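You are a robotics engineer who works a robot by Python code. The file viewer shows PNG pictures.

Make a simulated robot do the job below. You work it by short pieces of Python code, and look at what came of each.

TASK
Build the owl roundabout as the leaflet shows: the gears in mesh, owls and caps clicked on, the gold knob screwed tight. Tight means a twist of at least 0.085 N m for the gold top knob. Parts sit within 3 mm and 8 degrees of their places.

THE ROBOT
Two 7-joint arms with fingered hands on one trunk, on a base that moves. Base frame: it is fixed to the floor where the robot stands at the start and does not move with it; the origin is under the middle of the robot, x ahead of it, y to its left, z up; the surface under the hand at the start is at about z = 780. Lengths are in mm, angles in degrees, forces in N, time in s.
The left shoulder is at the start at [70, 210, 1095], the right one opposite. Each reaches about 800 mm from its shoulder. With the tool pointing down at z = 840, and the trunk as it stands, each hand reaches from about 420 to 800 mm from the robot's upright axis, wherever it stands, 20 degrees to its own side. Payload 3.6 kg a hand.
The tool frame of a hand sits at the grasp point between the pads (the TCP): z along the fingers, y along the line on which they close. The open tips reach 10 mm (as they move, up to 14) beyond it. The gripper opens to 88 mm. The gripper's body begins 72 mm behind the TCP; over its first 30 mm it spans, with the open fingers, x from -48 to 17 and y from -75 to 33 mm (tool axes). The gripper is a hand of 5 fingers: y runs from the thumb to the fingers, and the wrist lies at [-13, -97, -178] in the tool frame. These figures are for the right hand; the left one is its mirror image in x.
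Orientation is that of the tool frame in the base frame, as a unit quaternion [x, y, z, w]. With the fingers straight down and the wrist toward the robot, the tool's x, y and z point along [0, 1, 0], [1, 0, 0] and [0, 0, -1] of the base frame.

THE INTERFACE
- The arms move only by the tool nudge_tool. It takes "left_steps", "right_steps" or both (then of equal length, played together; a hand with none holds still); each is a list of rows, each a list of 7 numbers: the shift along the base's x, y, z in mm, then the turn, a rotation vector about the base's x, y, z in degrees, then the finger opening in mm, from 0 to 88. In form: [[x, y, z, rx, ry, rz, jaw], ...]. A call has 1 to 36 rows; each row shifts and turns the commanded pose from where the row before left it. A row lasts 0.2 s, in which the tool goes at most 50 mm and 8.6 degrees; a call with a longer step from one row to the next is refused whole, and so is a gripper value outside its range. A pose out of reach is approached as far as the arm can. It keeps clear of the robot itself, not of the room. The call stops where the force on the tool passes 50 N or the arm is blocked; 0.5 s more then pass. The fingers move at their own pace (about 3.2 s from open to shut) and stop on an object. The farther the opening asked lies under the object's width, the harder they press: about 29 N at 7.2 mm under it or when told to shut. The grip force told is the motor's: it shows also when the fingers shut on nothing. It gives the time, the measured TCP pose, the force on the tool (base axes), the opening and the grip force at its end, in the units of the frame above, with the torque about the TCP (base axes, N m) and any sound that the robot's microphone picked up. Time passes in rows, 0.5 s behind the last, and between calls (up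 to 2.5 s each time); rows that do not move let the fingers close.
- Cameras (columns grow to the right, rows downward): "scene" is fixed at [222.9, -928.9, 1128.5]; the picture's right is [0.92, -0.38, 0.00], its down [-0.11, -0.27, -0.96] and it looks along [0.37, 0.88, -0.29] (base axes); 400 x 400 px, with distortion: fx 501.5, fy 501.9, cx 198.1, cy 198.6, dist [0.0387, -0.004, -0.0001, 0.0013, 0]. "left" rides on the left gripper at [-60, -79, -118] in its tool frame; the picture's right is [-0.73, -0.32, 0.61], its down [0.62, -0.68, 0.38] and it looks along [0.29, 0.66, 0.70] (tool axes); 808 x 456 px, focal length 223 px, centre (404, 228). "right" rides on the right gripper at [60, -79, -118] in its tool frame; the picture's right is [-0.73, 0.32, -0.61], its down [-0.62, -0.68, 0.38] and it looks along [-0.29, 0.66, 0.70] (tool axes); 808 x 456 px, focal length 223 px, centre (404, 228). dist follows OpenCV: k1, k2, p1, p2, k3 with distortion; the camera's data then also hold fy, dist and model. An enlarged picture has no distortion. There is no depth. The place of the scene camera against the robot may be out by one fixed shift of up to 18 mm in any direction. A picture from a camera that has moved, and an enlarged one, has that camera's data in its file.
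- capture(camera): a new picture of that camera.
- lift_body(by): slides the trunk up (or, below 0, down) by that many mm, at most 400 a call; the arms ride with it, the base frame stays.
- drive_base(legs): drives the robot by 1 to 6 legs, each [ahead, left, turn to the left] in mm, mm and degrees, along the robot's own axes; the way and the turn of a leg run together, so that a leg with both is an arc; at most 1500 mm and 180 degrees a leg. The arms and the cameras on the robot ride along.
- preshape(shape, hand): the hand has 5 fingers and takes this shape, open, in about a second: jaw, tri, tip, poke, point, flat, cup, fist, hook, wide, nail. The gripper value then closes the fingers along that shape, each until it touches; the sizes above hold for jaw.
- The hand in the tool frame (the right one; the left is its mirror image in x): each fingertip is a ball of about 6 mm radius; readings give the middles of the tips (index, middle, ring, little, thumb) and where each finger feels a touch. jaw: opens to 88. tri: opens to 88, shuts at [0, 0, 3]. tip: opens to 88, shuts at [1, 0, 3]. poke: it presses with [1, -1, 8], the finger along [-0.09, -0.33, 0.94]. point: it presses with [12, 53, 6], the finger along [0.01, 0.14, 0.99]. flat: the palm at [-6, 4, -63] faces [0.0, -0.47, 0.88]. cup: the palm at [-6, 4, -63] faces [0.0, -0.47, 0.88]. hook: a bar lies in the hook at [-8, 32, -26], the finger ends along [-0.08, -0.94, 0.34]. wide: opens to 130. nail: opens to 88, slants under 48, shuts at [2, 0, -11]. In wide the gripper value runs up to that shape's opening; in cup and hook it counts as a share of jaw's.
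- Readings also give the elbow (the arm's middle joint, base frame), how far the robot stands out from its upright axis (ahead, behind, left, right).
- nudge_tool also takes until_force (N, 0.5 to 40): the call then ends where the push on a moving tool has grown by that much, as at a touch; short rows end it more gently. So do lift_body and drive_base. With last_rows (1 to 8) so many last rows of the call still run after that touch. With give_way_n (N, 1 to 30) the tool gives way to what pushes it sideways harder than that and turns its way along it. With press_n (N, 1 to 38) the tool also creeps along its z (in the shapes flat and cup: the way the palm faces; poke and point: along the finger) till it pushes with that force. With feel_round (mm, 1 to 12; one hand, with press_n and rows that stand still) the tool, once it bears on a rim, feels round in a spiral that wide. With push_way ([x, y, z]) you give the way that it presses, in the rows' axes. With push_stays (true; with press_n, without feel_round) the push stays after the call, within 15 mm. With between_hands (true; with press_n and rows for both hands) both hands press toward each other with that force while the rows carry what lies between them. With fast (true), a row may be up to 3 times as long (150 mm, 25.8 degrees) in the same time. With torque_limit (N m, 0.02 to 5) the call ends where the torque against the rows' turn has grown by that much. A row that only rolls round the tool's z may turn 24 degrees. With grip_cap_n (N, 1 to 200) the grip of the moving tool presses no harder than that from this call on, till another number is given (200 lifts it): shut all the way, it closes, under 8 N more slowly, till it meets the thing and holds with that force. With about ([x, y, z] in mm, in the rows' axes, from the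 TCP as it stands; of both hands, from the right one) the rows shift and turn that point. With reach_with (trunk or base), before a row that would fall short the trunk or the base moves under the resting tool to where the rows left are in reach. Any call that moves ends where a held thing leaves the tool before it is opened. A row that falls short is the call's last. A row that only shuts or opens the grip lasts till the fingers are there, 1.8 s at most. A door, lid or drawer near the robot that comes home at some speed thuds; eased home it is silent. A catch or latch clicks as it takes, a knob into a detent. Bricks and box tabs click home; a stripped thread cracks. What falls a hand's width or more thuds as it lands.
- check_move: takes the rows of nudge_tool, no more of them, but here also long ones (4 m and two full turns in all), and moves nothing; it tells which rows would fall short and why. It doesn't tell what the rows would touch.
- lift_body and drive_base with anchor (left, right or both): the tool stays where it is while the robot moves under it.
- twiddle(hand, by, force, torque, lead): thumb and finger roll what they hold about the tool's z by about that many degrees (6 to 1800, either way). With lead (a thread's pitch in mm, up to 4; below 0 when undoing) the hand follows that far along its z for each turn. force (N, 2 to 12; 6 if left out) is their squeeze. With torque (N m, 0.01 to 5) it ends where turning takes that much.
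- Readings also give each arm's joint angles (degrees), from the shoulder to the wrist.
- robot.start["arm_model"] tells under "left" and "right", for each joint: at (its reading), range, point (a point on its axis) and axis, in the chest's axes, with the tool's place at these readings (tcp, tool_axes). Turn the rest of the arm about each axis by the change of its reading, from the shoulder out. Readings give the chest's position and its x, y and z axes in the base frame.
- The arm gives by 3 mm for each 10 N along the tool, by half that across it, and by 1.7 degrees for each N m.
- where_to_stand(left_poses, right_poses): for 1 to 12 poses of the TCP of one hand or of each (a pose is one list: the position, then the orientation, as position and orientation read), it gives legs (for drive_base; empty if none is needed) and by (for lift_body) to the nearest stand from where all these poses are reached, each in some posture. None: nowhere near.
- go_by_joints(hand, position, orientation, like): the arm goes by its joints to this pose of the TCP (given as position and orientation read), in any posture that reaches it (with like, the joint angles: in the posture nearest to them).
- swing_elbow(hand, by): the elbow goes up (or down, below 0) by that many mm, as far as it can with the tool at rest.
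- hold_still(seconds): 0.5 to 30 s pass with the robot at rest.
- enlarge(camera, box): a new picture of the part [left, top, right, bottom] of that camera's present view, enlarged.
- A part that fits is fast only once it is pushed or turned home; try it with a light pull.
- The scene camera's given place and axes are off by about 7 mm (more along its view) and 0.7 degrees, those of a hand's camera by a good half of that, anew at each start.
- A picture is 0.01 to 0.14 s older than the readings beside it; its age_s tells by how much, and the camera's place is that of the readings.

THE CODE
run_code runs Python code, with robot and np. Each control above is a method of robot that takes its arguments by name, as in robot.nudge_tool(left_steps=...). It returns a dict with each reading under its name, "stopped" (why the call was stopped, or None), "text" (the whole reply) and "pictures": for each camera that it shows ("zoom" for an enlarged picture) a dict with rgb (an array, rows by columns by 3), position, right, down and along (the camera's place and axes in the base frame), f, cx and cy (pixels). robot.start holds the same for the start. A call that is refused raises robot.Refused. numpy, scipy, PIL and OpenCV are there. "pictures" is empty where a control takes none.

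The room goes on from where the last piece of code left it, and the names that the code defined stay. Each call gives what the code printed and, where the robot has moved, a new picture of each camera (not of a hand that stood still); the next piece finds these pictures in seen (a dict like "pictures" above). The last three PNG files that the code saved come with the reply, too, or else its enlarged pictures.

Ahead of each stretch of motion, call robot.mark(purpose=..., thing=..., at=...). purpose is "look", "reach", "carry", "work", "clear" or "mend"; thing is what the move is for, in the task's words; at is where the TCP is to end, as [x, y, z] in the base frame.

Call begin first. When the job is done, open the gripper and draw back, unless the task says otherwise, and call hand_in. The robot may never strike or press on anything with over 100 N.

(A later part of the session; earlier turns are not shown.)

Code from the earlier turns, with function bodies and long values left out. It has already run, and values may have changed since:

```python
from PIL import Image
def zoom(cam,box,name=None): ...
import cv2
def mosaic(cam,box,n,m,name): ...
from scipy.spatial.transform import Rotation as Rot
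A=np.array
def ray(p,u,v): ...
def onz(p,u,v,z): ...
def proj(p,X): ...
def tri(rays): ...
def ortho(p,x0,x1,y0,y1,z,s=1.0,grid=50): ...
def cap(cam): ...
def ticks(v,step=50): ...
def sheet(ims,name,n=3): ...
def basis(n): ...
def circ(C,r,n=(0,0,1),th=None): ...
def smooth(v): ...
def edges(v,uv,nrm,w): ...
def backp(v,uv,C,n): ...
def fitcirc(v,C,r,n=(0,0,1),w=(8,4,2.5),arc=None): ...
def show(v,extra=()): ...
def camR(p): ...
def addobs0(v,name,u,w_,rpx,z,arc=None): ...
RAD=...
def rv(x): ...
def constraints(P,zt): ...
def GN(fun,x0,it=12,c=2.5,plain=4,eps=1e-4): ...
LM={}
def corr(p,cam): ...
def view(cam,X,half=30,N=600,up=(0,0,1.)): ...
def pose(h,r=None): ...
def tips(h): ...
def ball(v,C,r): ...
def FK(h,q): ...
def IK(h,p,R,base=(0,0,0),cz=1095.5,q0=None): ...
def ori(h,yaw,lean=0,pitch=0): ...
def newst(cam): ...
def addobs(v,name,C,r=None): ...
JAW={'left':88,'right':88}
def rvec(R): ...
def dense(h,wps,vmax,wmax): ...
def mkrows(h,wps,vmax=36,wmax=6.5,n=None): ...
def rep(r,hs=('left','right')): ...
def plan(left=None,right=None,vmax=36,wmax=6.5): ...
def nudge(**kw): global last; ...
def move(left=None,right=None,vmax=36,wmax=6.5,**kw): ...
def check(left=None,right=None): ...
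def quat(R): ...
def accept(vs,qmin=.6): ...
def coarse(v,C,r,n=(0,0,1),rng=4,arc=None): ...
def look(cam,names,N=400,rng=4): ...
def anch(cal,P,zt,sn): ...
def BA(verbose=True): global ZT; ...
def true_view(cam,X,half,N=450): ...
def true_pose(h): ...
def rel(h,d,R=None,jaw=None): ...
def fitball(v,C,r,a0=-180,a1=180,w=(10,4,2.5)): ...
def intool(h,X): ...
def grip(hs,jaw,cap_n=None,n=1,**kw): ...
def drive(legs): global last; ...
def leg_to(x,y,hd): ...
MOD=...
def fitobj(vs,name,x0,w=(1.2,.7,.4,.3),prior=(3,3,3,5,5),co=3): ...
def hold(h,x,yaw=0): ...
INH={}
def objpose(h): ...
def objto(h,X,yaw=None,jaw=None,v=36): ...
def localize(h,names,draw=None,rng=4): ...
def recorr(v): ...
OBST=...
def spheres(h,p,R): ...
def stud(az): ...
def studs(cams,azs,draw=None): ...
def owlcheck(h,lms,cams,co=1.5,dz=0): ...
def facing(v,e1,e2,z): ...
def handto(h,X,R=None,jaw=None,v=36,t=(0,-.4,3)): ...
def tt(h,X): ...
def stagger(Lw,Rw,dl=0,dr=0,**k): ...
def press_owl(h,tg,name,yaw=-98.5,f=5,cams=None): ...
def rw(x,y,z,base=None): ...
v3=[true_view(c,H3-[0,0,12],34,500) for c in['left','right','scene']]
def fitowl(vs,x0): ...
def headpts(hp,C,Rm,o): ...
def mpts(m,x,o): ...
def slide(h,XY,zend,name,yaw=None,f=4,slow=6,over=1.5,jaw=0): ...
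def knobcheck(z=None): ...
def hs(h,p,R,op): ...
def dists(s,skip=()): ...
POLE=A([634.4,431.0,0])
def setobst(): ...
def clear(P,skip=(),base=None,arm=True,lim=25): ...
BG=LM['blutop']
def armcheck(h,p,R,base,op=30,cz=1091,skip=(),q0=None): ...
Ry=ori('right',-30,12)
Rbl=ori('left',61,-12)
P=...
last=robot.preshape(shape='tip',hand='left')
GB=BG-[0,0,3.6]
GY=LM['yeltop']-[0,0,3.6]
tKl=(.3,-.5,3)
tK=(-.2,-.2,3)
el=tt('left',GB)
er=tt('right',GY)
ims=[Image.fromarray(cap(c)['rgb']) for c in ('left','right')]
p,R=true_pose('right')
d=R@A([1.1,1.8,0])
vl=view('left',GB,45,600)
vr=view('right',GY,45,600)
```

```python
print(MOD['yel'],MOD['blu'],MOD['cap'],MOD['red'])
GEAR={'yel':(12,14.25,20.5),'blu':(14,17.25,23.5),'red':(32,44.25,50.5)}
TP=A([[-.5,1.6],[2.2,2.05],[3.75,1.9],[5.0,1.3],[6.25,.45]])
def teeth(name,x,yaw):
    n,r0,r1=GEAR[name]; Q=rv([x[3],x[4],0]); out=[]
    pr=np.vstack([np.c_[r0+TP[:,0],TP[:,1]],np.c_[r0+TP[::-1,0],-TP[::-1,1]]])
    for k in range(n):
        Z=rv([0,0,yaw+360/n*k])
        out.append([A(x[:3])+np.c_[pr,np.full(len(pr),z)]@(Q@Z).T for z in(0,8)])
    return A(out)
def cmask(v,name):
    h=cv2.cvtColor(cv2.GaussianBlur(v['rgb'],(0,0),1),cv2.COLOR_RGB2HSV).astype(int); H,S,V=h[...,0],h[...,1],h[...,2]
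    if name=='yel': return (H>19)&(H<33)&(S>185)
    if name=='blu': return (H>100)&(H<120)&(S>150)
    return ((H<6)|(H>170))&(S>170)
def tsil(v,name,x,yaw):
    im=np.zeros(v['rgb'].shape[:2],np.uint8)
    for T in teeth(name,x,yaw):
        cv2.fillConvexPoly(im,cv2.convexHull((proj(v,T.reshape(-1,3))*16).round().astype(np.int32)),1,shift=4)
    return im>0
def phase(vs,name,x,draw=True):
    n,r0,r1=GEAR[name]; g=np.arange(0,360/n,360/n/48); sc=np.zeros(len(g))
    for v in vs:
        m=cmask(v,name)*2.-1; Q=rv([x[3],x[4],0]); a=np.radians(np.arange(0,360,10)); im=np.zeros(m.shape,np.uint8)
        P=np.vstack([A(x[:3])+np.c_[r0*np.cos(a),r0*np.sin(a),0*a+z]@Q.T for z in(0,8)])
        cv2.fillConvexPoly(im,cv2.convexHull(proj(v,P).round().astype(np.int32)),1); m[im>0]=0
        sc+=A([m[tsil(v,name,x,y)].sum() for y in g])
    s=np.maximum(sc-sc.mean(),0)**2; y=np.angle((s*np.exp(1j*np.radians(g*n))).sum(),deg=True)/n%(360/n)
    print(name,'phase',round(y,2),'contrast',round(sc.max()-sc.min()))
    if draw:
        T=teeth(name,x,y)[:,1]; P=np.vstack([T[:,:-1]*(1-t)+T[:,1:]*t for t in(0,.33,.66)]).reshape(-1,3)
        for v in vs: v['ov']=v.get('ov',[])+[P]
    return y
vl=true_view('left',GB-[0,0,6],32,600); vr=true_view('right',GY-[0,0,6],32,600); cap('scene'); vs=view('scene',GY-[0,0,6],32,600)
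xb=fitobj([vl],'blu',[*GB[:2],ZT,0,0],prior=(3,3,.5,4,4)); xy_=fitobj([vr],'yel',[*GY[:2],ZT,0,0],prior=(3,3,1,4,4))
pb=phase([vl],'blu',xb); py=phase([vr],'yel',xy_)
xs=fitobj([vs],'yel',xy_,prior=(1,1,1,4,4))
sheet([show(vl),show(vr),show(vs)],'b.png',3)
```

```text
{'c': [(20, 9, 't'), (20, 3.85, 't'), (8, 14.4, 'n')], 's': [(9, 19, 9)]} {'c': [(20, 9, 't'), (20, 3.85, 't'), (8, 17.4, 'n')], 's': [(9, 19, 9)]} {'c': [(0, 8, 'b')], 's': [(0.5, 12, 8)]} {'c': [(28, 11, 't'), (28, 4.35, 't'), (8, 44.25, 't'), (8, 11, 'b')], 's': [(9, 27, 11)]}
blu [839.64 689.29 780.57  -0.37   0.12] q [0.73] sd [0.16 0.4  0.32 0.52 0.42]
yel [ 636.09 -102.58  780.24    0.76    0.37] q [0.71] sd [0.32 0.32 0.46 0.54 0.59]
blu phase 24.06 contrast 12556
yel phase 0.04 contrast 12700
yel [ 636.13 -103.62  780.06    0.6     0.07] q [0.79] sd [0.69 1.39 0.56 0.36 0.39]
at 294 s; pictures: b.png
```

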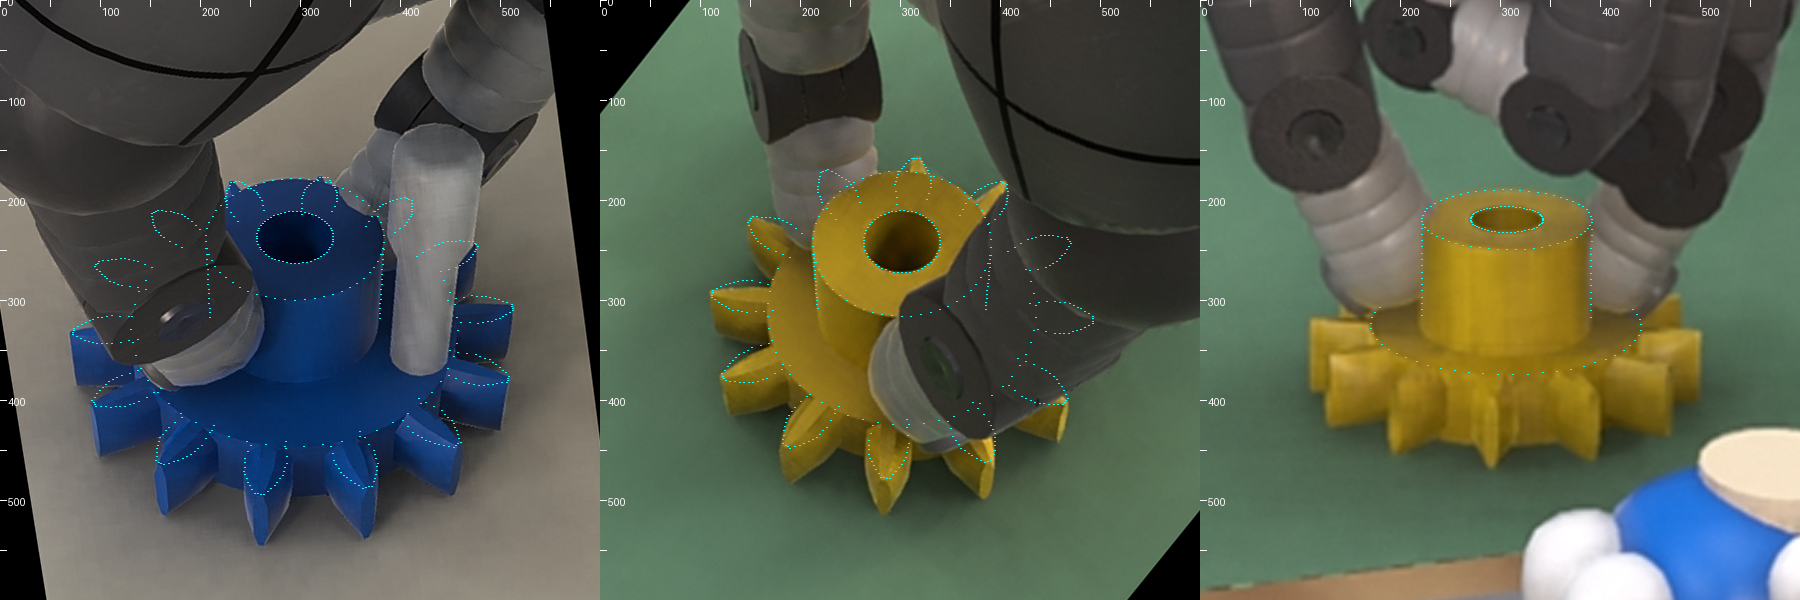

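```python
TP=A([[-.5,1.45],[2.0,1.75],[3.5,1.6],[5.0,1.05],[6.25,.4]])
hold('left',[*xb[:3],xb[3]*.5,xb[4]*.5],pb-360/14); hold('right',[*xy_[:3],.65,.2],py)
OBST.pop('blu',None)
xr=A([*POLE[:2],799.7,0,0])
vs=view('scene',xr[:3]+[0,0,5],62,900)
pr=phase([vs],'red',xr)
def meshph(pr):
    a1=np.degrees(np.arctan2(*(A(POLE[:2])-LM['wA2'][:2])[::-1])); a2=np.degrees(np.arctan2(*(LM['wA2'][:2]-LM['wB2'][:2])[::-1]))
    fr=(pr-a1-180)/11.25; y=(a1+30*(.5-fr))%30
    fy=(y-a2-180)/30; b=(a2+360/14*(.5-fy))%(360/14)
    return y,b
print(meshph(pr))
sheet([show(vs,[LM['wA2'],LM['wB2']])],'b.png',1)
```

```text
in tool [-3.76 -1.26 17.72]
in tool [-4.04 -0.02 17.1 ]
red phase 9.49 contrast 2302
(np.float64(21.57730732661014), np.float64(20.75098643340376))
at 294 s; pictures: b.png
```

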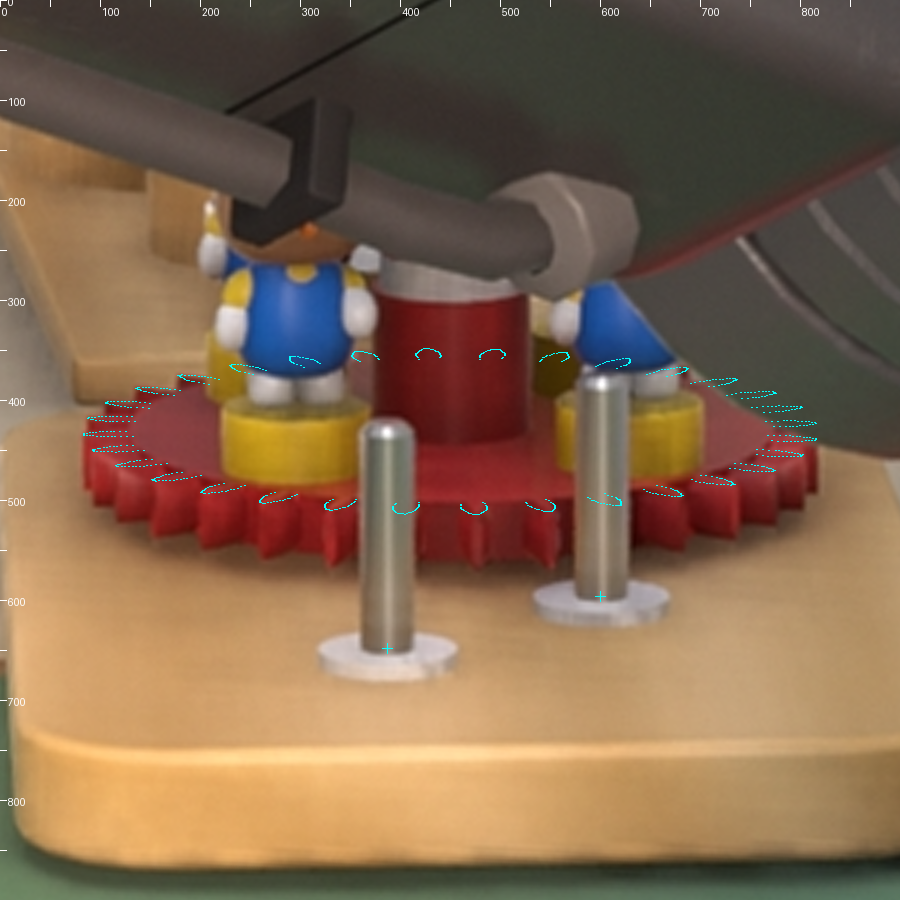

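```python
ty,tb=meshph(pr); tb-=4*360/14; print(ty,tb)
B=LM['wB2']; Ax=LM['wA2']
wl=objto('left',[B[0],B[1],834.5],tb,0,14); p0,Rl0=pose('left')
def mid(Ra,Rb,t): return rv(rvec(Rb@Ra.T)*t)@Ra
Lw=[(p0+[-2,-4,35],Rl0,0,20),(A([815,620,905.]),mid(Rl0,wl[1],.25),0,36),(A([735,440,955.]),mid(Rl0,wl[1],.65),0,36),(A([625,322,925.]),wl[1],0,30),(wl[0]+[0,-8,25],wl[1],0,22),wl]
wr=objto('right',[660,140,840],ty,0,24); p1,Rr0=pose('right')
Rw=[(p1+[0,3,35],Rr0,0,20),wr]
P=plan(left=Lw,right=Rw); clear(P,lim=40); print(robot.check_move(**P)['text'][:600])
# held gear clearance
p=p0.copy();R=Rl0.copy(); m={}
for r in P['left_steps']:
    p=p+r[:3];R=rv(r[3:6])@R; c=p+R@INH['left'][0]
    s=A([[c[0]+20*np.cos(a),c[1]+20*np.sin(a),c[2]+4,5] for a in np.arange(0,6.28,.5)])
    for n,d in dists(s,()).items(): m[n]=min(m.get(n,999),round(float(d)))
print(m)
def campx(h,p,R,X):
    s=1 if h=='right' else -1
    o=p+R@A([60*s,-79,-118]); rt=R@A([-.73,.32*s,-.61*s]); dn=R@A([-.62*s,-.68,.38]); al=R@A([-.29*s,.66,.70]); q=A(X)-o
    return o,A([404+223*(q@rt)/(q@al),228+223*(q@dn)/(q@al)]),q@al
print(campx('right',wr[0],wr[1],B+[0,0,35]))
for n in ('wA2','wB2','glue','c1bot'): print(n,campx('left',wl[0],wl[1],LM[n]),campx('right',wr[0],wr[1],LM[n])[1:])
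```

```text
21.57730732661014 -82.1061564237391
{('left', 'chub'): (36, 13), ('left', 'canopy'): (14, 22), ('left', 'A'): (23, 22), ('left', 'B'): (13, 22), ('left', 'cone'): (30, 22), ('left', 'owls'): (35, 22)} hands 81 22 end 81 rows 23
every row is in reach
left fingertips at the last pose, as now bent (base frame): [[609.0, 343.0, 850.0], [597.0, 345.0, 900.0], [598.0, 358.0, 907.0], [600.0, 365.0, 914.0], [587.0, 352.0, 851.0]]
right fingertips at the last pose, as now bent (base frame): [[673.0, 140.0, 855.0], [656.0, 125.0, 905.0], [650.0, 111.0, 907.0], [648.0, 101.0, 909.0], [648.0, 144.0, 857.0]]
{'prism': 101, 'tube': 114, 'pole': 40, 'A': 13, 'B': 13, 'ring': 132, 'glue': 104, 'h1': 165, 'h2': 345, 'h3': 481, 'gear': 33, 'owls': 25, 'canopy': 26, 'cone': 34, 'chub': 30}
(array([586.66, 188.94, 985.1 ]), array([-153.52,  222.7 ]), np.float64(81.22867643706138))
wA2 (array([499.02, 292.23, 955.26]), array([421.84, 273.55]), np.float64(214.58794778329124)) (array([ -5.11, 194.79]), np.float64(124.69350941889668))
wB2 (array([499.02, 292.23, 955.26]), array([455.71, 278.98]), np.float64(184.35984390531212)) (array([-52.22, 260.29]), np.float64(107.09272643478485))
glue (array([499.02, 292.23, 955.26]), array([326.49, 284.48]), np.float64(369.83739146086276)) (array([46.49, -2.16]), np.float64(197.9068682027795))
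c1bot (array([499.02, 292.23, 955.26]), array([453.34,  59.24]), np.float64(296.750687298669)) (array([405.13, 213.76]), np.float64(294.34973062704034))
at 294 s; pictures: scene
```

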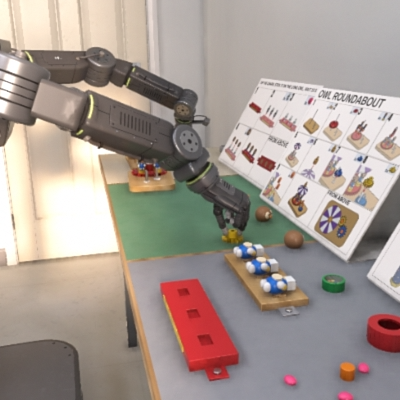

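```python
robot.mark(purpose='carry',thing='blue gear',at=wl[0].round(1).tolist())
nudge(**P)
for c in ('left','right','scene'): cap(c)
localize('left',['wA2','wB2','glue','c1bot'],'a.png')
x0,yw=objpose('left'); print(x0,yw)
vl=true_view('left',x0[:3]+[0,0,5],36,700); vs=view('scene',x0[:3]+[0,0,5],36,700)
xb=fitobj([vl,vs],'blu',x0); pb=phase([vl,vs],'blu',xb)
sheet([show(vl),show(vs,[circ(A([B[0],B[1],828.5]),3.5)])],'b.png',2)
```

```text
left_touch: [[-1.0, 5.9, 2.9], -, -, -, [-1.2, -9.4, 1.2]]
right_touch: [[-1.3, 8.1, 2.1], -, -, -, [-1.2, -9.1, 2.0]]
left joints allow a turn about the tool's z of: [50.0, -60.0]
right joints allow a turn about the tool's z of: [110.0, -30.0]
left [599.6, 346.1, 852.3] rot [ 11.9   -1.96 -19.16] F [0.5, -0.1, 0.3] T [-0.01, -0.01, 0.02] gap 12.9 grip 10.3
   q [114.4, 9.7, -125.0, 120.6, 57.9, -69.5, 105.5] tips [[-0.9, 10.4, 3.1], [6.7, -2.2, -49.0], [-0.8, -14.0, 1.6]]
right [661.6, 140.5, 858.8] rot [11.54 -1.62 -8.53] F [0.1, -0.7, 0.5] T [0.02, -0.03, 0.03] gap 11.2 grip 4.4
   q [99.5, 57.4, -113.3, 116.0, -127.7, 49.4, -99.8] tips [[0.4, 11.6, 5.0], [-6.9, -2.0, -47.1], [1.6, -13.1, 2.9]]
t 299.5 base [157.1, 402.0, -8.0] chest [160.4, 397.8, 1092.1]
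wA2 d [-2.88 -2.25  0.  ] r 8.85 q 0.2
wB2 d [-1.07 -0.21  0.  ] r 8.94 q 0.51
glue d [-2.54  6.31  0.  ] r 22.49 q 0.07
c1bot d [ 0.76 -0.76  0.  ] r 8.11 q 0.88
skip wA2
skip wB2
skip glue
left station [-0.04  0.22 -0.29] [0.02 0.01 0.01] chi 1.3 1
[598.32 346.81 833.89  -0.02   0.16] -82.10846609619767
blu [597.14 346.67 832.81   0.05   0.43] q [0.71, 0.54] sd [0.12 0.1  0.05 0.29 0.34]
blu phase 24.24 contrast 16754
at 299 s; pictures: scene, right, left, a.png, b.png
```

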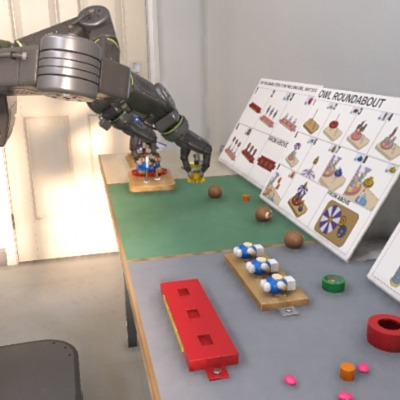

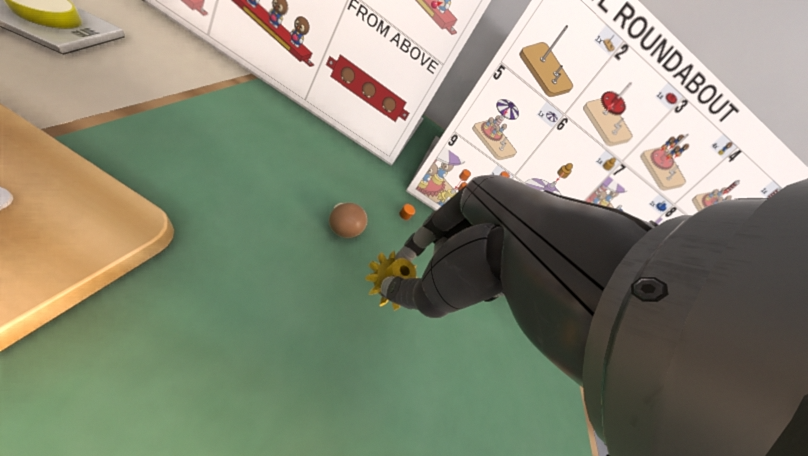

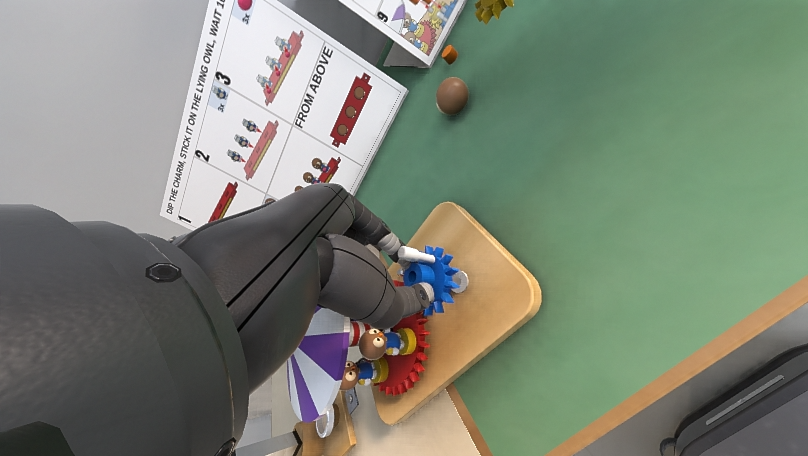

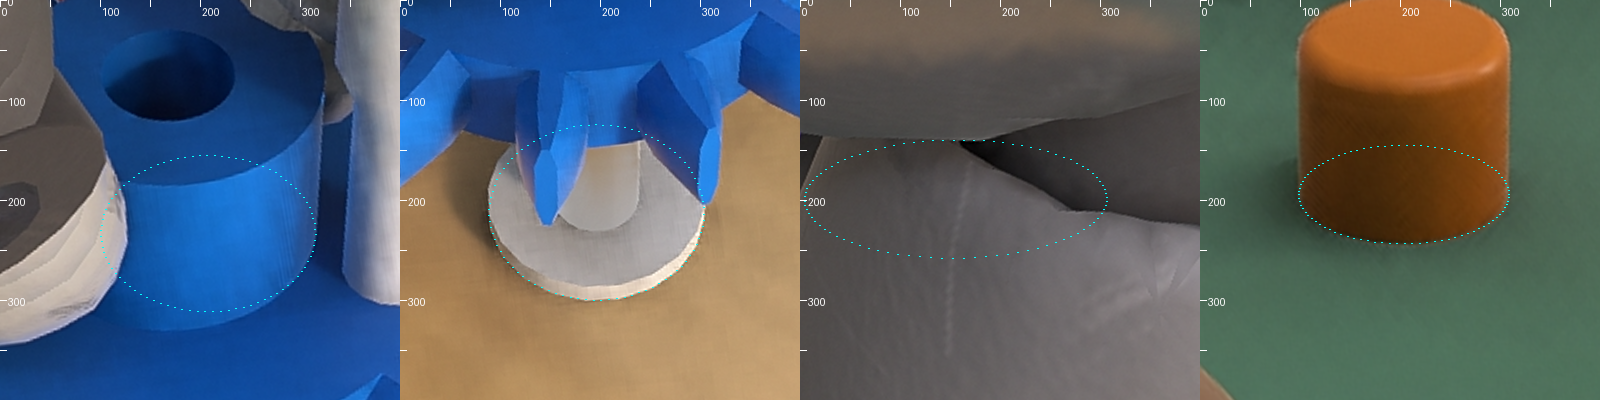

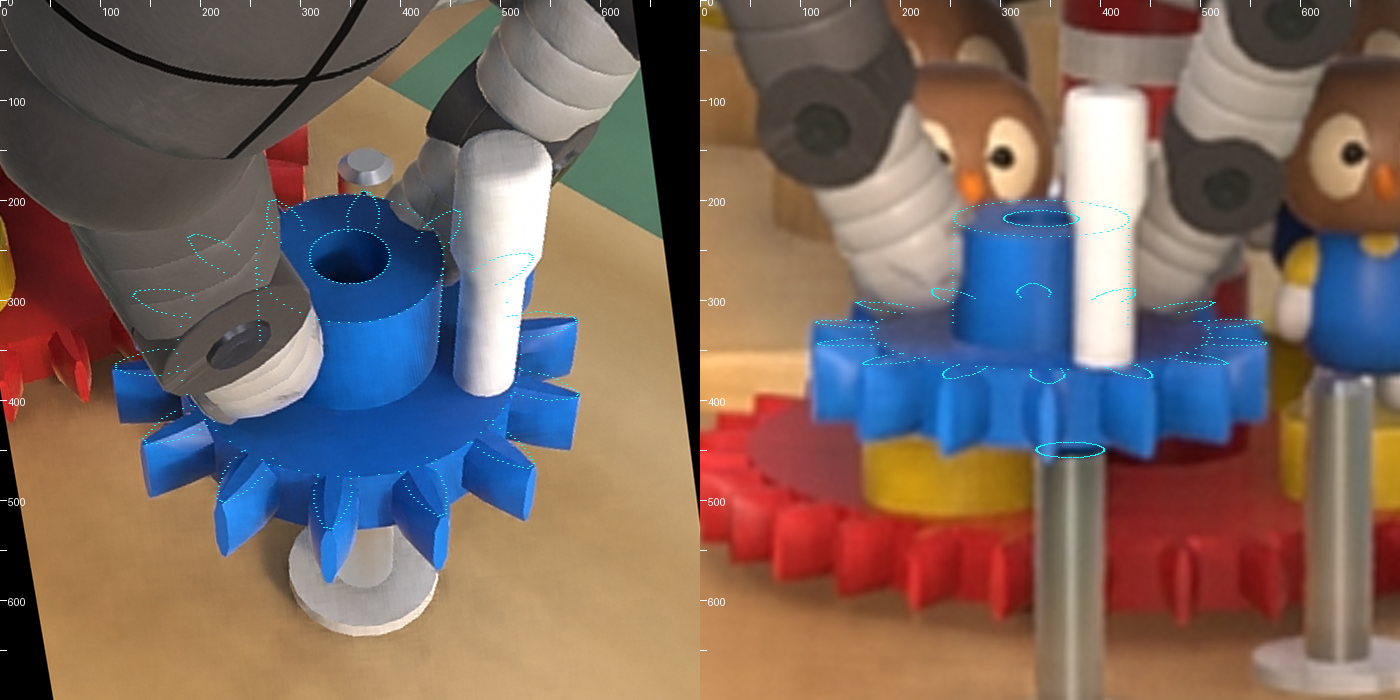

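```python
print(RAD['tA'],RAD['wB2'],MOD['axle'])
LM['tA2']=A([Ax[0],Ax[1],829.82]); RAD['tA2']=RAD['tA']; LM['tB2']=A([B[0],B[1],829.82]); RAD['tB2']=RAD['tB']
localize('left',['tA2','c1bot'],'a.png',rng=2)
vl=true_view('left',x0[:3]+[0,0,5],36,700); vs=view('scene',x0[:3]+[0,0,5],36,700)
xb=fitobj([vl,vs],'blu',xb,co=0); pb=phase([vl,vs],'blu',xb)
v1=true_view('left',B,14,600); v2=true_view('left',LM['tA2'],8,600); v3=view('scene',B+[0,0,12],20,600)
sheet([show(v1,[circ(B,9),circ(B,3.5)]),show(v2,[circ(LM['tA2'],2.1)]),show(v3,[circ(B,9),circ(B,3.5),circ(B+[0,0,25],3.5)])],'b.png',3)
```

```text
Traceback (most recent call last):
  File "code87", line 1, in <module>
    print(RAD['tA'],RAD['wB2'],MOD['axle'])
          ~~~^^^^^^
KeyError: 'tA'
at 299 s; pictures: none, as the robot has not moved
```

```python
LM['tA2']=A([Ax[0],Ax[1],829.82]); RAD['tA2']=2.1; LM['tB2']=A([B[0],B[1],829.82]); RAD['tB2']=2.1
localize('left',['tA2','c1bot'],'a.png',rng=2)
vl=true_view('left',x0[:3]+[0,0,5],36,700); vs=view('scene',x0[:3]+[0,0,5],36,700)
xb=fitobj([vl,vs],'blu',xb,co=0); pb=phase([vl,vs],'blu',xb)
v1=true_view('left',B,14,600); v2=true_view('left',LM['tA2'],8,600); v3=view('scene',B+[0,0,12],20,600)
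sheet([show(v1,[circ(B,9),circ(B,3.5)]),show(v2,[circ(LM['tA2'],2.1)]),show(v3,[circ(B,9),circ(B,3.5),circ(B+[0,0,25],3.5)])],'b.png',3)
```

```text
tA2 d [0.47 0.76 0.  ] r 2.31 q 0.88
c1bot d [ 0.75 -0.75  0.  ] r 8.1 q 0.88
left station [ 0.5  -0.31 -0.84] [-0.01  0.    0.04] chi 7.1 2
blu [596.88 345.79 832.99   0.02   0.77] q [0.7, 0.54] sd [0.12 0.1  0.05 0.29 0.33]
blu phase 24.44 contrast 16342
at 299 s; pictures: a.png, b.png
```

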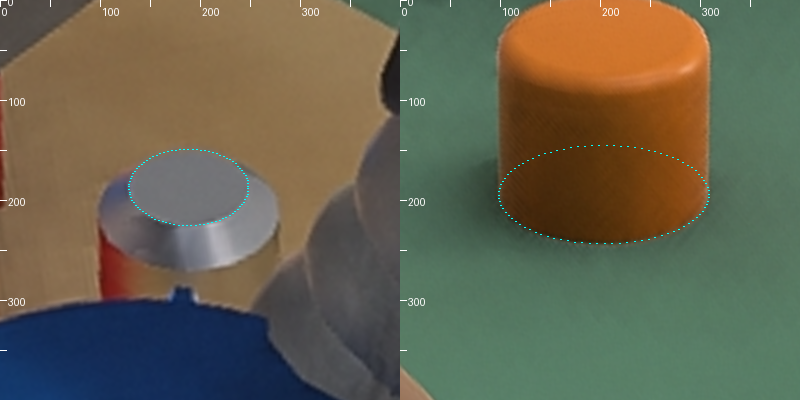

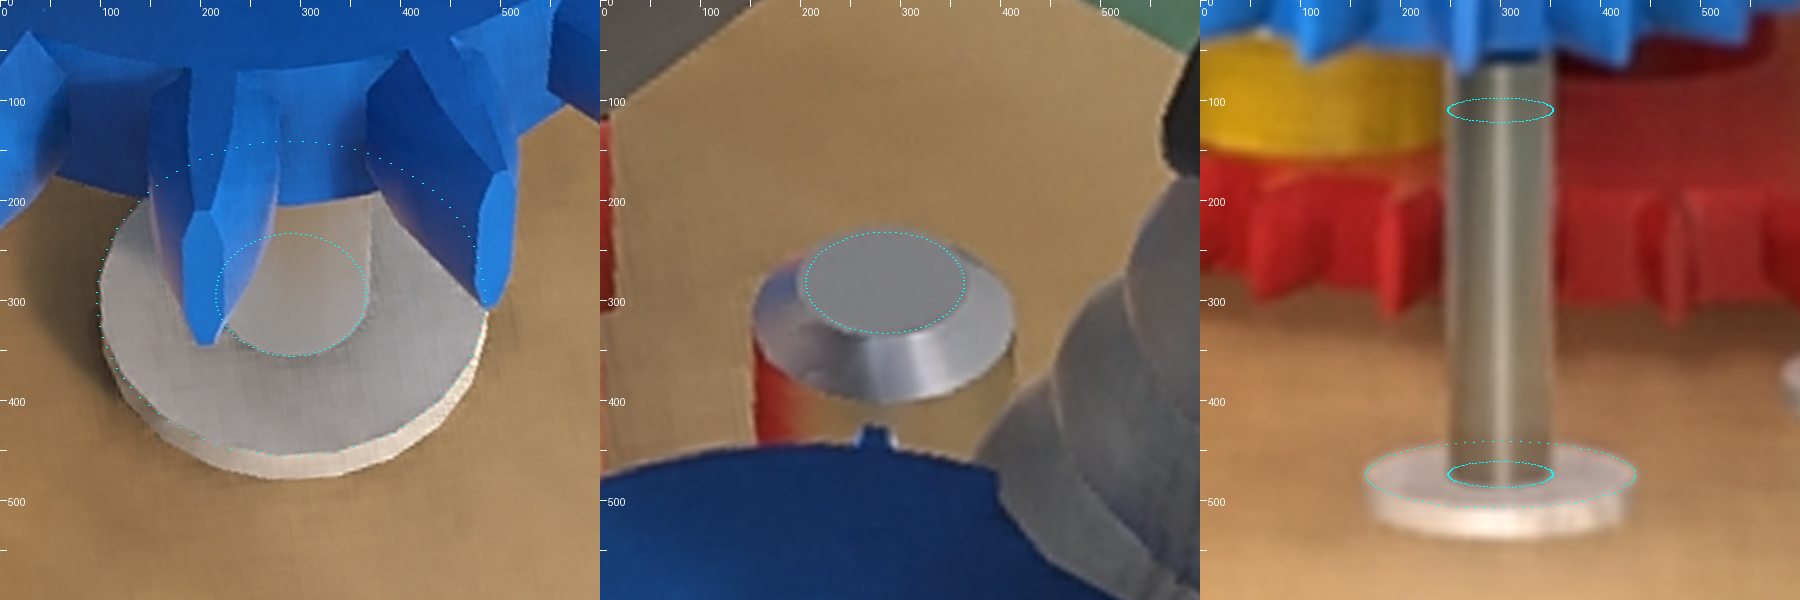

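```python
hold('left',[*xb[:3],0,.6],pb-4*360/14)
w=objto('left',[B[0],B[1],799.7],tb); clear(plan(left=[w]),lim=30)
slide('left',B,799.7,'blue gear',yaw=tb,f=3)
for c in ('left','scene'): cap(c)
localize('left',['tA2','c1bot'],rng=2)
x0,yw=objpose('left'); print(x0,yw)
vl=true_view('left',x0[:3]+[0,0,10],40,700); vs=view('scene',x0[:3]+[0,0,10],40,700)
xb=fitobj([vl,vs],'blu',x0); pb=phase([vl,vs],'blu',xb)
sheet([show(vl),show(vs,[circ(A([B[0],B[1],828.5]),3.5)])],'b.png',2)
```

```text
in tool [-4.91 -2.96 17.83]
{('left', 'A'): (14, 1), ('left', 'B'): (-1, 1), ('left', 'owls'): (19, 1), ('left', 'canopy'): (9, 1), ('left', 'cone'): (28, 0), ('left', 'gear'): (29, 1)} hands 92 0 end 101 rows 2
[ 3.02 -0.38 -0.67] [-0.02 -0.6  -3.69]
STOPPED: stopped in row 6 (left hand): the force on the tool changed by as much as was asked; the commanded pose now lies on the row's line, as far along as the tool got
left_touch: [[-0.4, 5.4, 2.8], -, -, -, [0.4, -10.5, 2.5]]
right_touch: [[-1.0, 8.1, 3.8], -, -, -, [-1.6, -9.6, 1.2]]
left joints allow a turn about the tool's z of: [50.0, -70.0]
stopped in row 6 (left hand): the force on the tool changed by as much as was asked; the commanded pose now lies on the row's line, as far along as the tool got
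left [603.5, 345.5, 847.6] rot [ 11.92  -3.1  -22.79] F [-1.1, -0.3, -0.6] T [0.01, 0.03, 0.03] gap 12.4 grip 9.8
   q [113.7, 10.6, -125.9, 120.9, 54.3, -67.7, 103.5] tips [[-1.4, 8.9, 3.1], [6.7, -2.2, -49.0], [0.0, -15.9, 1.5]]
t 301.1 base [157.1, 402.0, -8.0] chest [160.0, 398.0, 1092.1]
tA2 d [-1.95 -0.74  0.  ] r 2.29 q 0.85
c1bot d [-3.14 -0.04  0.  ] r 8.02 q 0.97
left station [1.44 0.4  0.4 ] [-0.03 -0.04  0.09] chi 10.6 2
[602.04 346.11 829.55  -0.07  -0.2 ] -82.09088209018766
blu [600.9  345.21 828.05  -1.74   0.65] q [0.68, 0.5] sd [0.11 0.1  0.05 0.28 0.31]
blu phase 18.07 contrast 13292
at 301 s; pictures: scene, left, b.png
```

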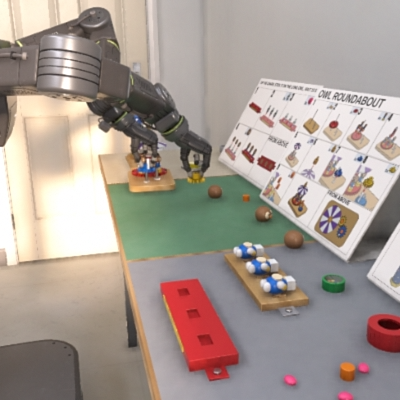

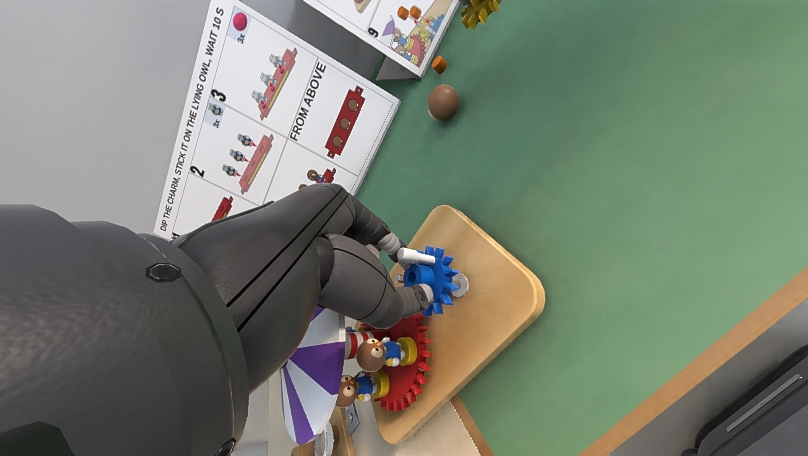

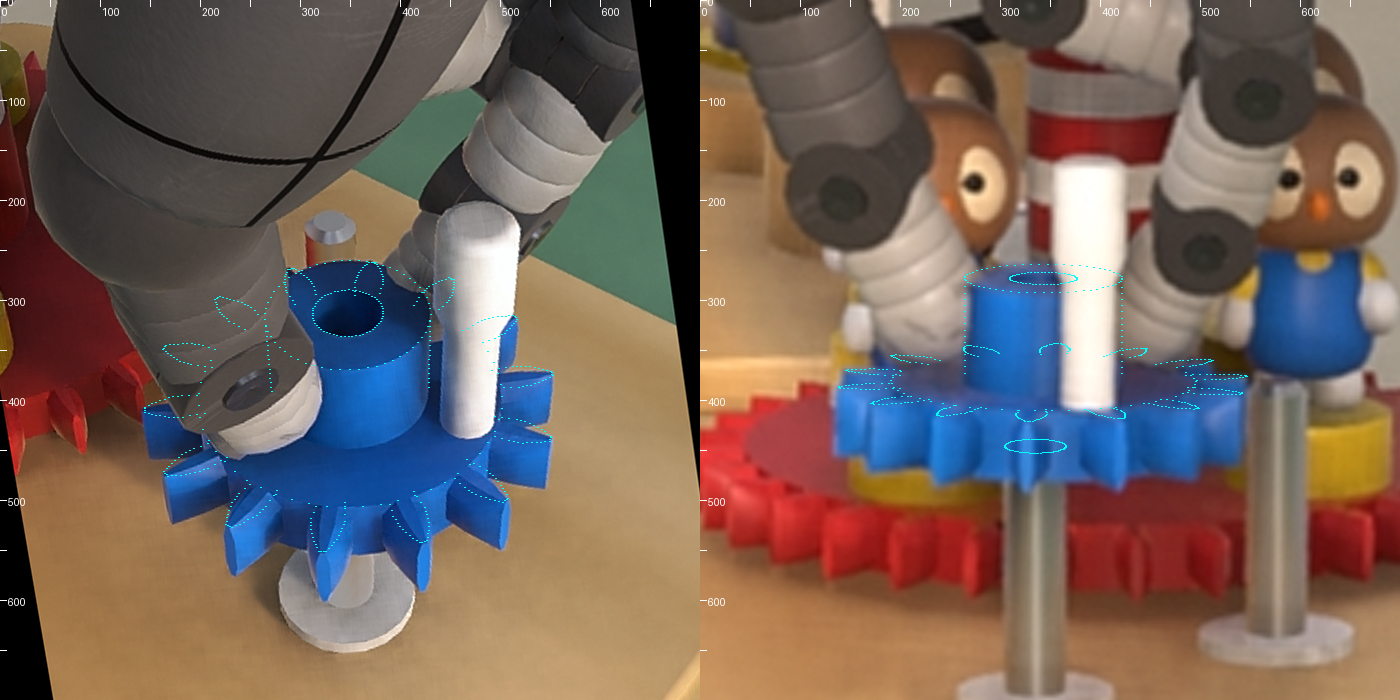

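```python
robot.mark(purpose='carry',thing='blue gear',at=[602.6,345.6,819.2])
rows=[[-.9,.1,-.3,.8,-.4,1.5,0]]+[[0,0,-k,0,0,0,0] for k in (2,3,4,5,5,5,2.5,1.5,1)]
nudge(left_steps=rows,until_force=4)
for c in ('left','scene'): cap(c)
localize('left',['tA2','c1bot'],rng=3)
x0,yw=objpose('left'); print(x0,yw)
vl=true_view('left',x0[:3]+[0,0,10],40,700); vs=view('scene',x0[:3]+[0,0,10],40,700)
xb=fitobj([vl,vs],'blu',x0); pb=phase([vl,vs],'blu',xb)
sheet([show(vl),show(vs,[circ(A([B[0],B[1],828.5]),3.5),circ(Ax,9)])],'b.png',2)
```

```text
left_touch: [[-1.3, 5.3, 2.5], -, -, -, [-0.3, -11.5, 2.9]]
right_touch: [[-1.3, 8.3, 3.0], -, -, -, [-3.1, -9.1, 2.6]]
left joints allow a turn about the tool's z of: [50.0, -70.0]
left [603.1, 345.7, 818.4] rot [ 12.9   -3.1  -21.31] F [-0.7, 0.3, 3.3] T [0.02, 0.01, 0.0] gap 12.4 grip 9.6
   q [109.4, 8.3, -127.6, 118.7, 51.2, -69.7, 106.3] tips [[-0.7, 9.9, 2.4], [6.7, -2.2, -49.0], [-1.0, -14.7, 1.5]]
t 303.6 base [157.1, 402.0, -8.0] chest [160.1, 397.8, 1092.2]
tA2 d [-0.43 -3.36  0.  ] r 2.15 q 0.17
c1bot d [-2.73  0.25  0.  ] r 8.01 q 0.97
skip tA2
left station [0.65 0.64 0.71] [-0.02 -0.03  0.05] chi 2.5 1
[600.94 346.73 800.63   0.84  -0.51] -80.64918562195922
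blu [600.62 346.67 799.54  -0.11   0.06] q [0.44, 0.43] sd [0.12 0.13 0.07 0.37 0.34]
blu phase 20.14 contrast 12642
at 304 s; pictures: scene, left, b.png
```

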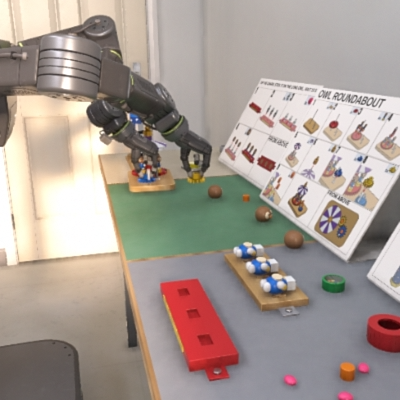

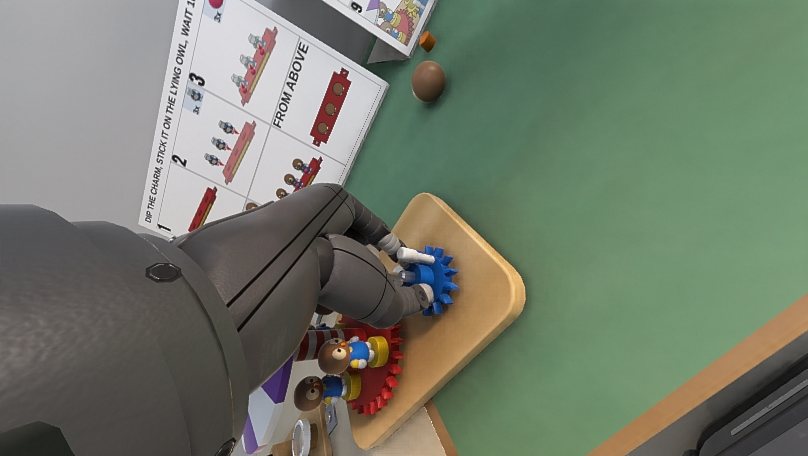

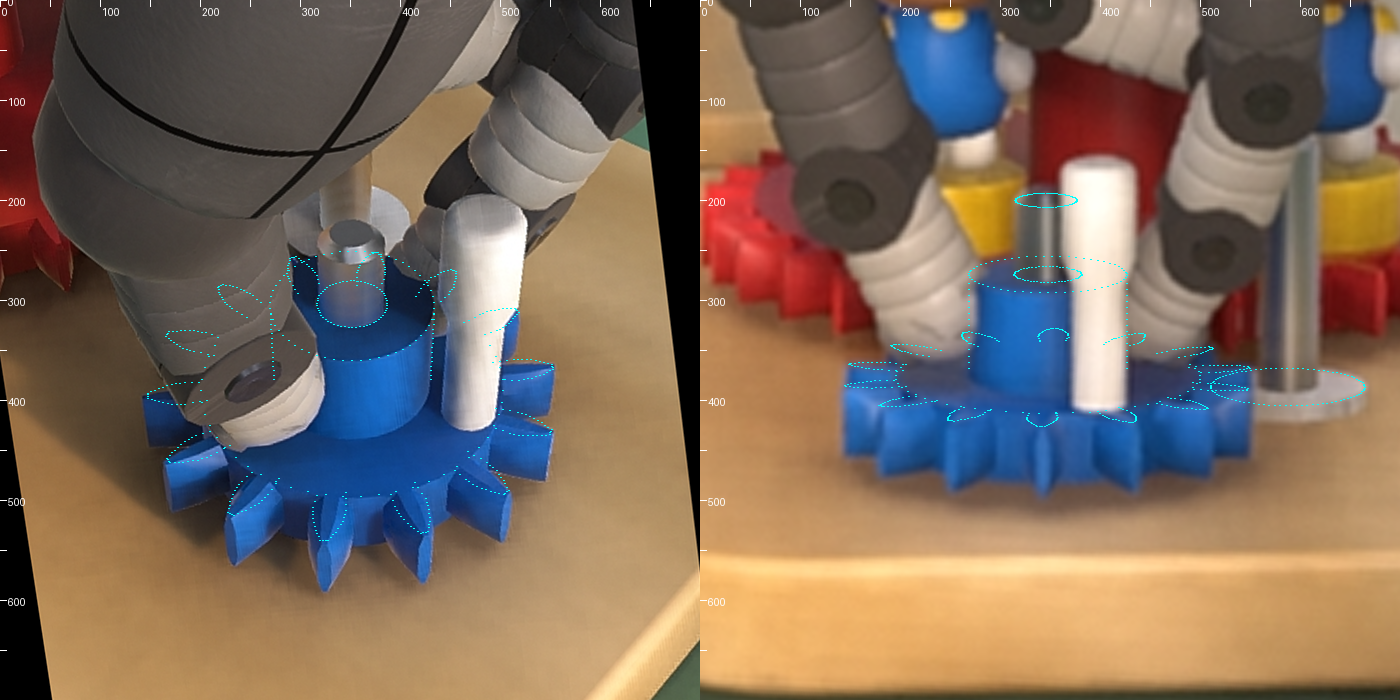

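```python
OBST['crank']=(B[0]+14*np.cos(np.radians(-82.7)),B[1]+14*np.sin(np.radians(-82.7)),836,4.2)
p0,Rl0=pose('left'); p1,Rr0=pose('right')
Lw=[(p0+[-1,-1,32],Rl0,27,16),(p0+[-45,0,70],Rl0,27,30),(A([490,470,920.]),ori('left',-5,-6),27,36),(A([500,600,930.]),ori('left',8,0),27,36)]
wr=objto('right',[Ax[0],Ax[1],834.5],ty,0,12)
Rw=[(wr[0]+[12,-55,10],wr[1],0,30),(wr[0]+[2,-14,4],wr[1],0,18),wr]
JAW0=dict(JAW); JAW['left']=27
P=stagger(Lw,Rw,dl=1,dr=8); JAW.update(JAW0)
clear(P,lim=30); print(robot.check_move(**P)['text'][:500]); print(wr[0])
w=objto('right',[Ax[0],Ax[1],799.7],ty); s=hs('right',w[0],w[1],12); print({k:round(float(v)) for k,v in dists(s,()).items() if v<30})
```

```text
{('left', 'A'): (12, 1), ('left', 'B'): (1, 0), ('left', 'gear'): (29, 0), ('left', 'owls'): (19, 0), ('left', 'crank'): (2, 0), ('left', 'canopy'): (9, 1), ('left', 'cone'): (29, 1), ('right', 'crank'): (23, 16), ('right', 'A'): (14, 19), ('right', 'B'): (25, 17), ('right', 'owls'): (11, 19), ('right', 'canopy'): (8, 19), ('right', 'cone'): (28, 19)} hands 90 3 end 130 rows 20
left hand would fall short: row 9, 10, 11, 12, 13, 14, 15 (row 9: joint 4 at its end (1 is at the shoulder); short by 22.0 mm and 2.0 degrees; the last pose is in reach with the trunk moved by -200.0 mm; with reach_with the robot looks for a place from which the rows are in reach)
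left fingertips at the last pose, as now bent (base frame): [[510.0, 600.0, 927.0], [497.0, 607.0, 979.0], [494.0, 620.0, 985.0], [491.0, 630.0, 989.0], [485.0, 597.0, 928.0]]
right fingertips at the last pose, as now 
[635.06 365.8  852.79]
{'A': 1, 'B': 11, 'gear': 7, 'owls': 11, 'crank': 17, 'canopy': 9, 'cone': 28}
at 304 s; pictures: scene
```

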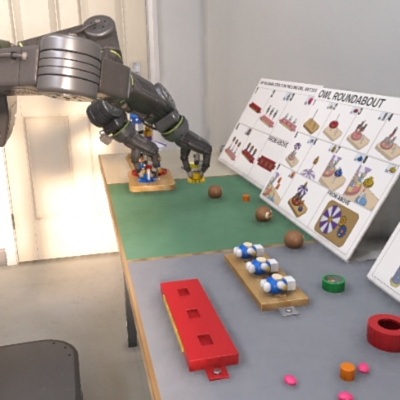

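```python
Lw=[(p0+[-1,-1,32],Rl0,27,16),(p0+[-25,-2,85],Rl0,27,30),(A([565,450,965.]),ori('left',-3,-6),27,36),(A([560,590,975.]),ori('left',8,-3),27,36)]
JAW0=dict(JAW); JAW['left']=27
P=stagger(Lw,Rw,dl=1,dr=8); JAW.update(JAW0)
clear(P,lim=30); print(robot.check_move(**P)['text'][:400])
def pq(X,R): return [*map(float,X),*map(float,Rot.from_matrix(R).as_quat())]
c1=LM['c1bot']; c2=LM['c2bot']
for yl,yr in((-20,-45),(-30,-60),(-10,-30)):
    r=robot.where_to_stand(left_poses=[pq(c1+[0,0,11],ori('left',yl,-8))],right_poses=[pq(c2+[0,0,11],ori('right',yr,10))]); print(yl,yr,r['text'][:200])
r=robot.where_to_stand(right_poses=[pq(c2+[0,0,11],ori('right',-50,10)),pq(B+[0,0,35],ori('right',10,10))]); print(r['text'][:200])
sheet([Image.fromarray(view('scene',c2+[0,0,7],70,600)['rgb']),Image.fromarray(view('scene',c1+[0,0,27],130,600)['rgb']),Image.fromarray(view('right',c1+[0,0,7],120,600)['rgb'])],'b.png',3)
```

```text
{('left', 'A'): (12, 1), ('left', 'B'): (1, 0), ('left', 'gear'): (29, 0), ('left', 'owls'): (19, 0), ('left', 'crank'): (2, 0), ('left', 'canopy'): (9, 1), ('left', 'cone'): (29, 1), ('left', 'chub'): (23, 8), ('right', 'crank'): (23, 16), ('right', 'A'): (14, 19), ('right', 'B'): (25, 17), ('right', 'owls'): (11, 19), ('right', 'canopy'): (8, 19), ('right', 'cone'): (28, 19)} hands 89 3 end 106 rows 20
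left hand would fall short: row 12, 13, 14, 15 (row 12: joint 4 at its end (1 is at the shoulder); short by 23.0 mm and 2.0 degrees; the last pose is in reach with the trunk moved by -100.0 mm; with reach_with the robot looks for a place from which the rows are in reach)
left fingertips at the last pose, as now bent (base frame): [[570.0, 591.0, 972.0], [557.0, 594.0, 1024.0], [554.0, 608.0, 1031.
-20 -45 legs: [[150.0, -225.0, 0.0]]
by: 0.0
-30 -60 legs: [[150.0, -225.0, 0.0]]
by: 0.0
-10 -30 legs: [[75.0, -300.0, 0.0]]
by: 0.0
legs: [[150.0, -225.0, 0.0], [0.0, 0.0, 15.0]]
by: 0.0
at 304 s; pictures: scene, b.png
```

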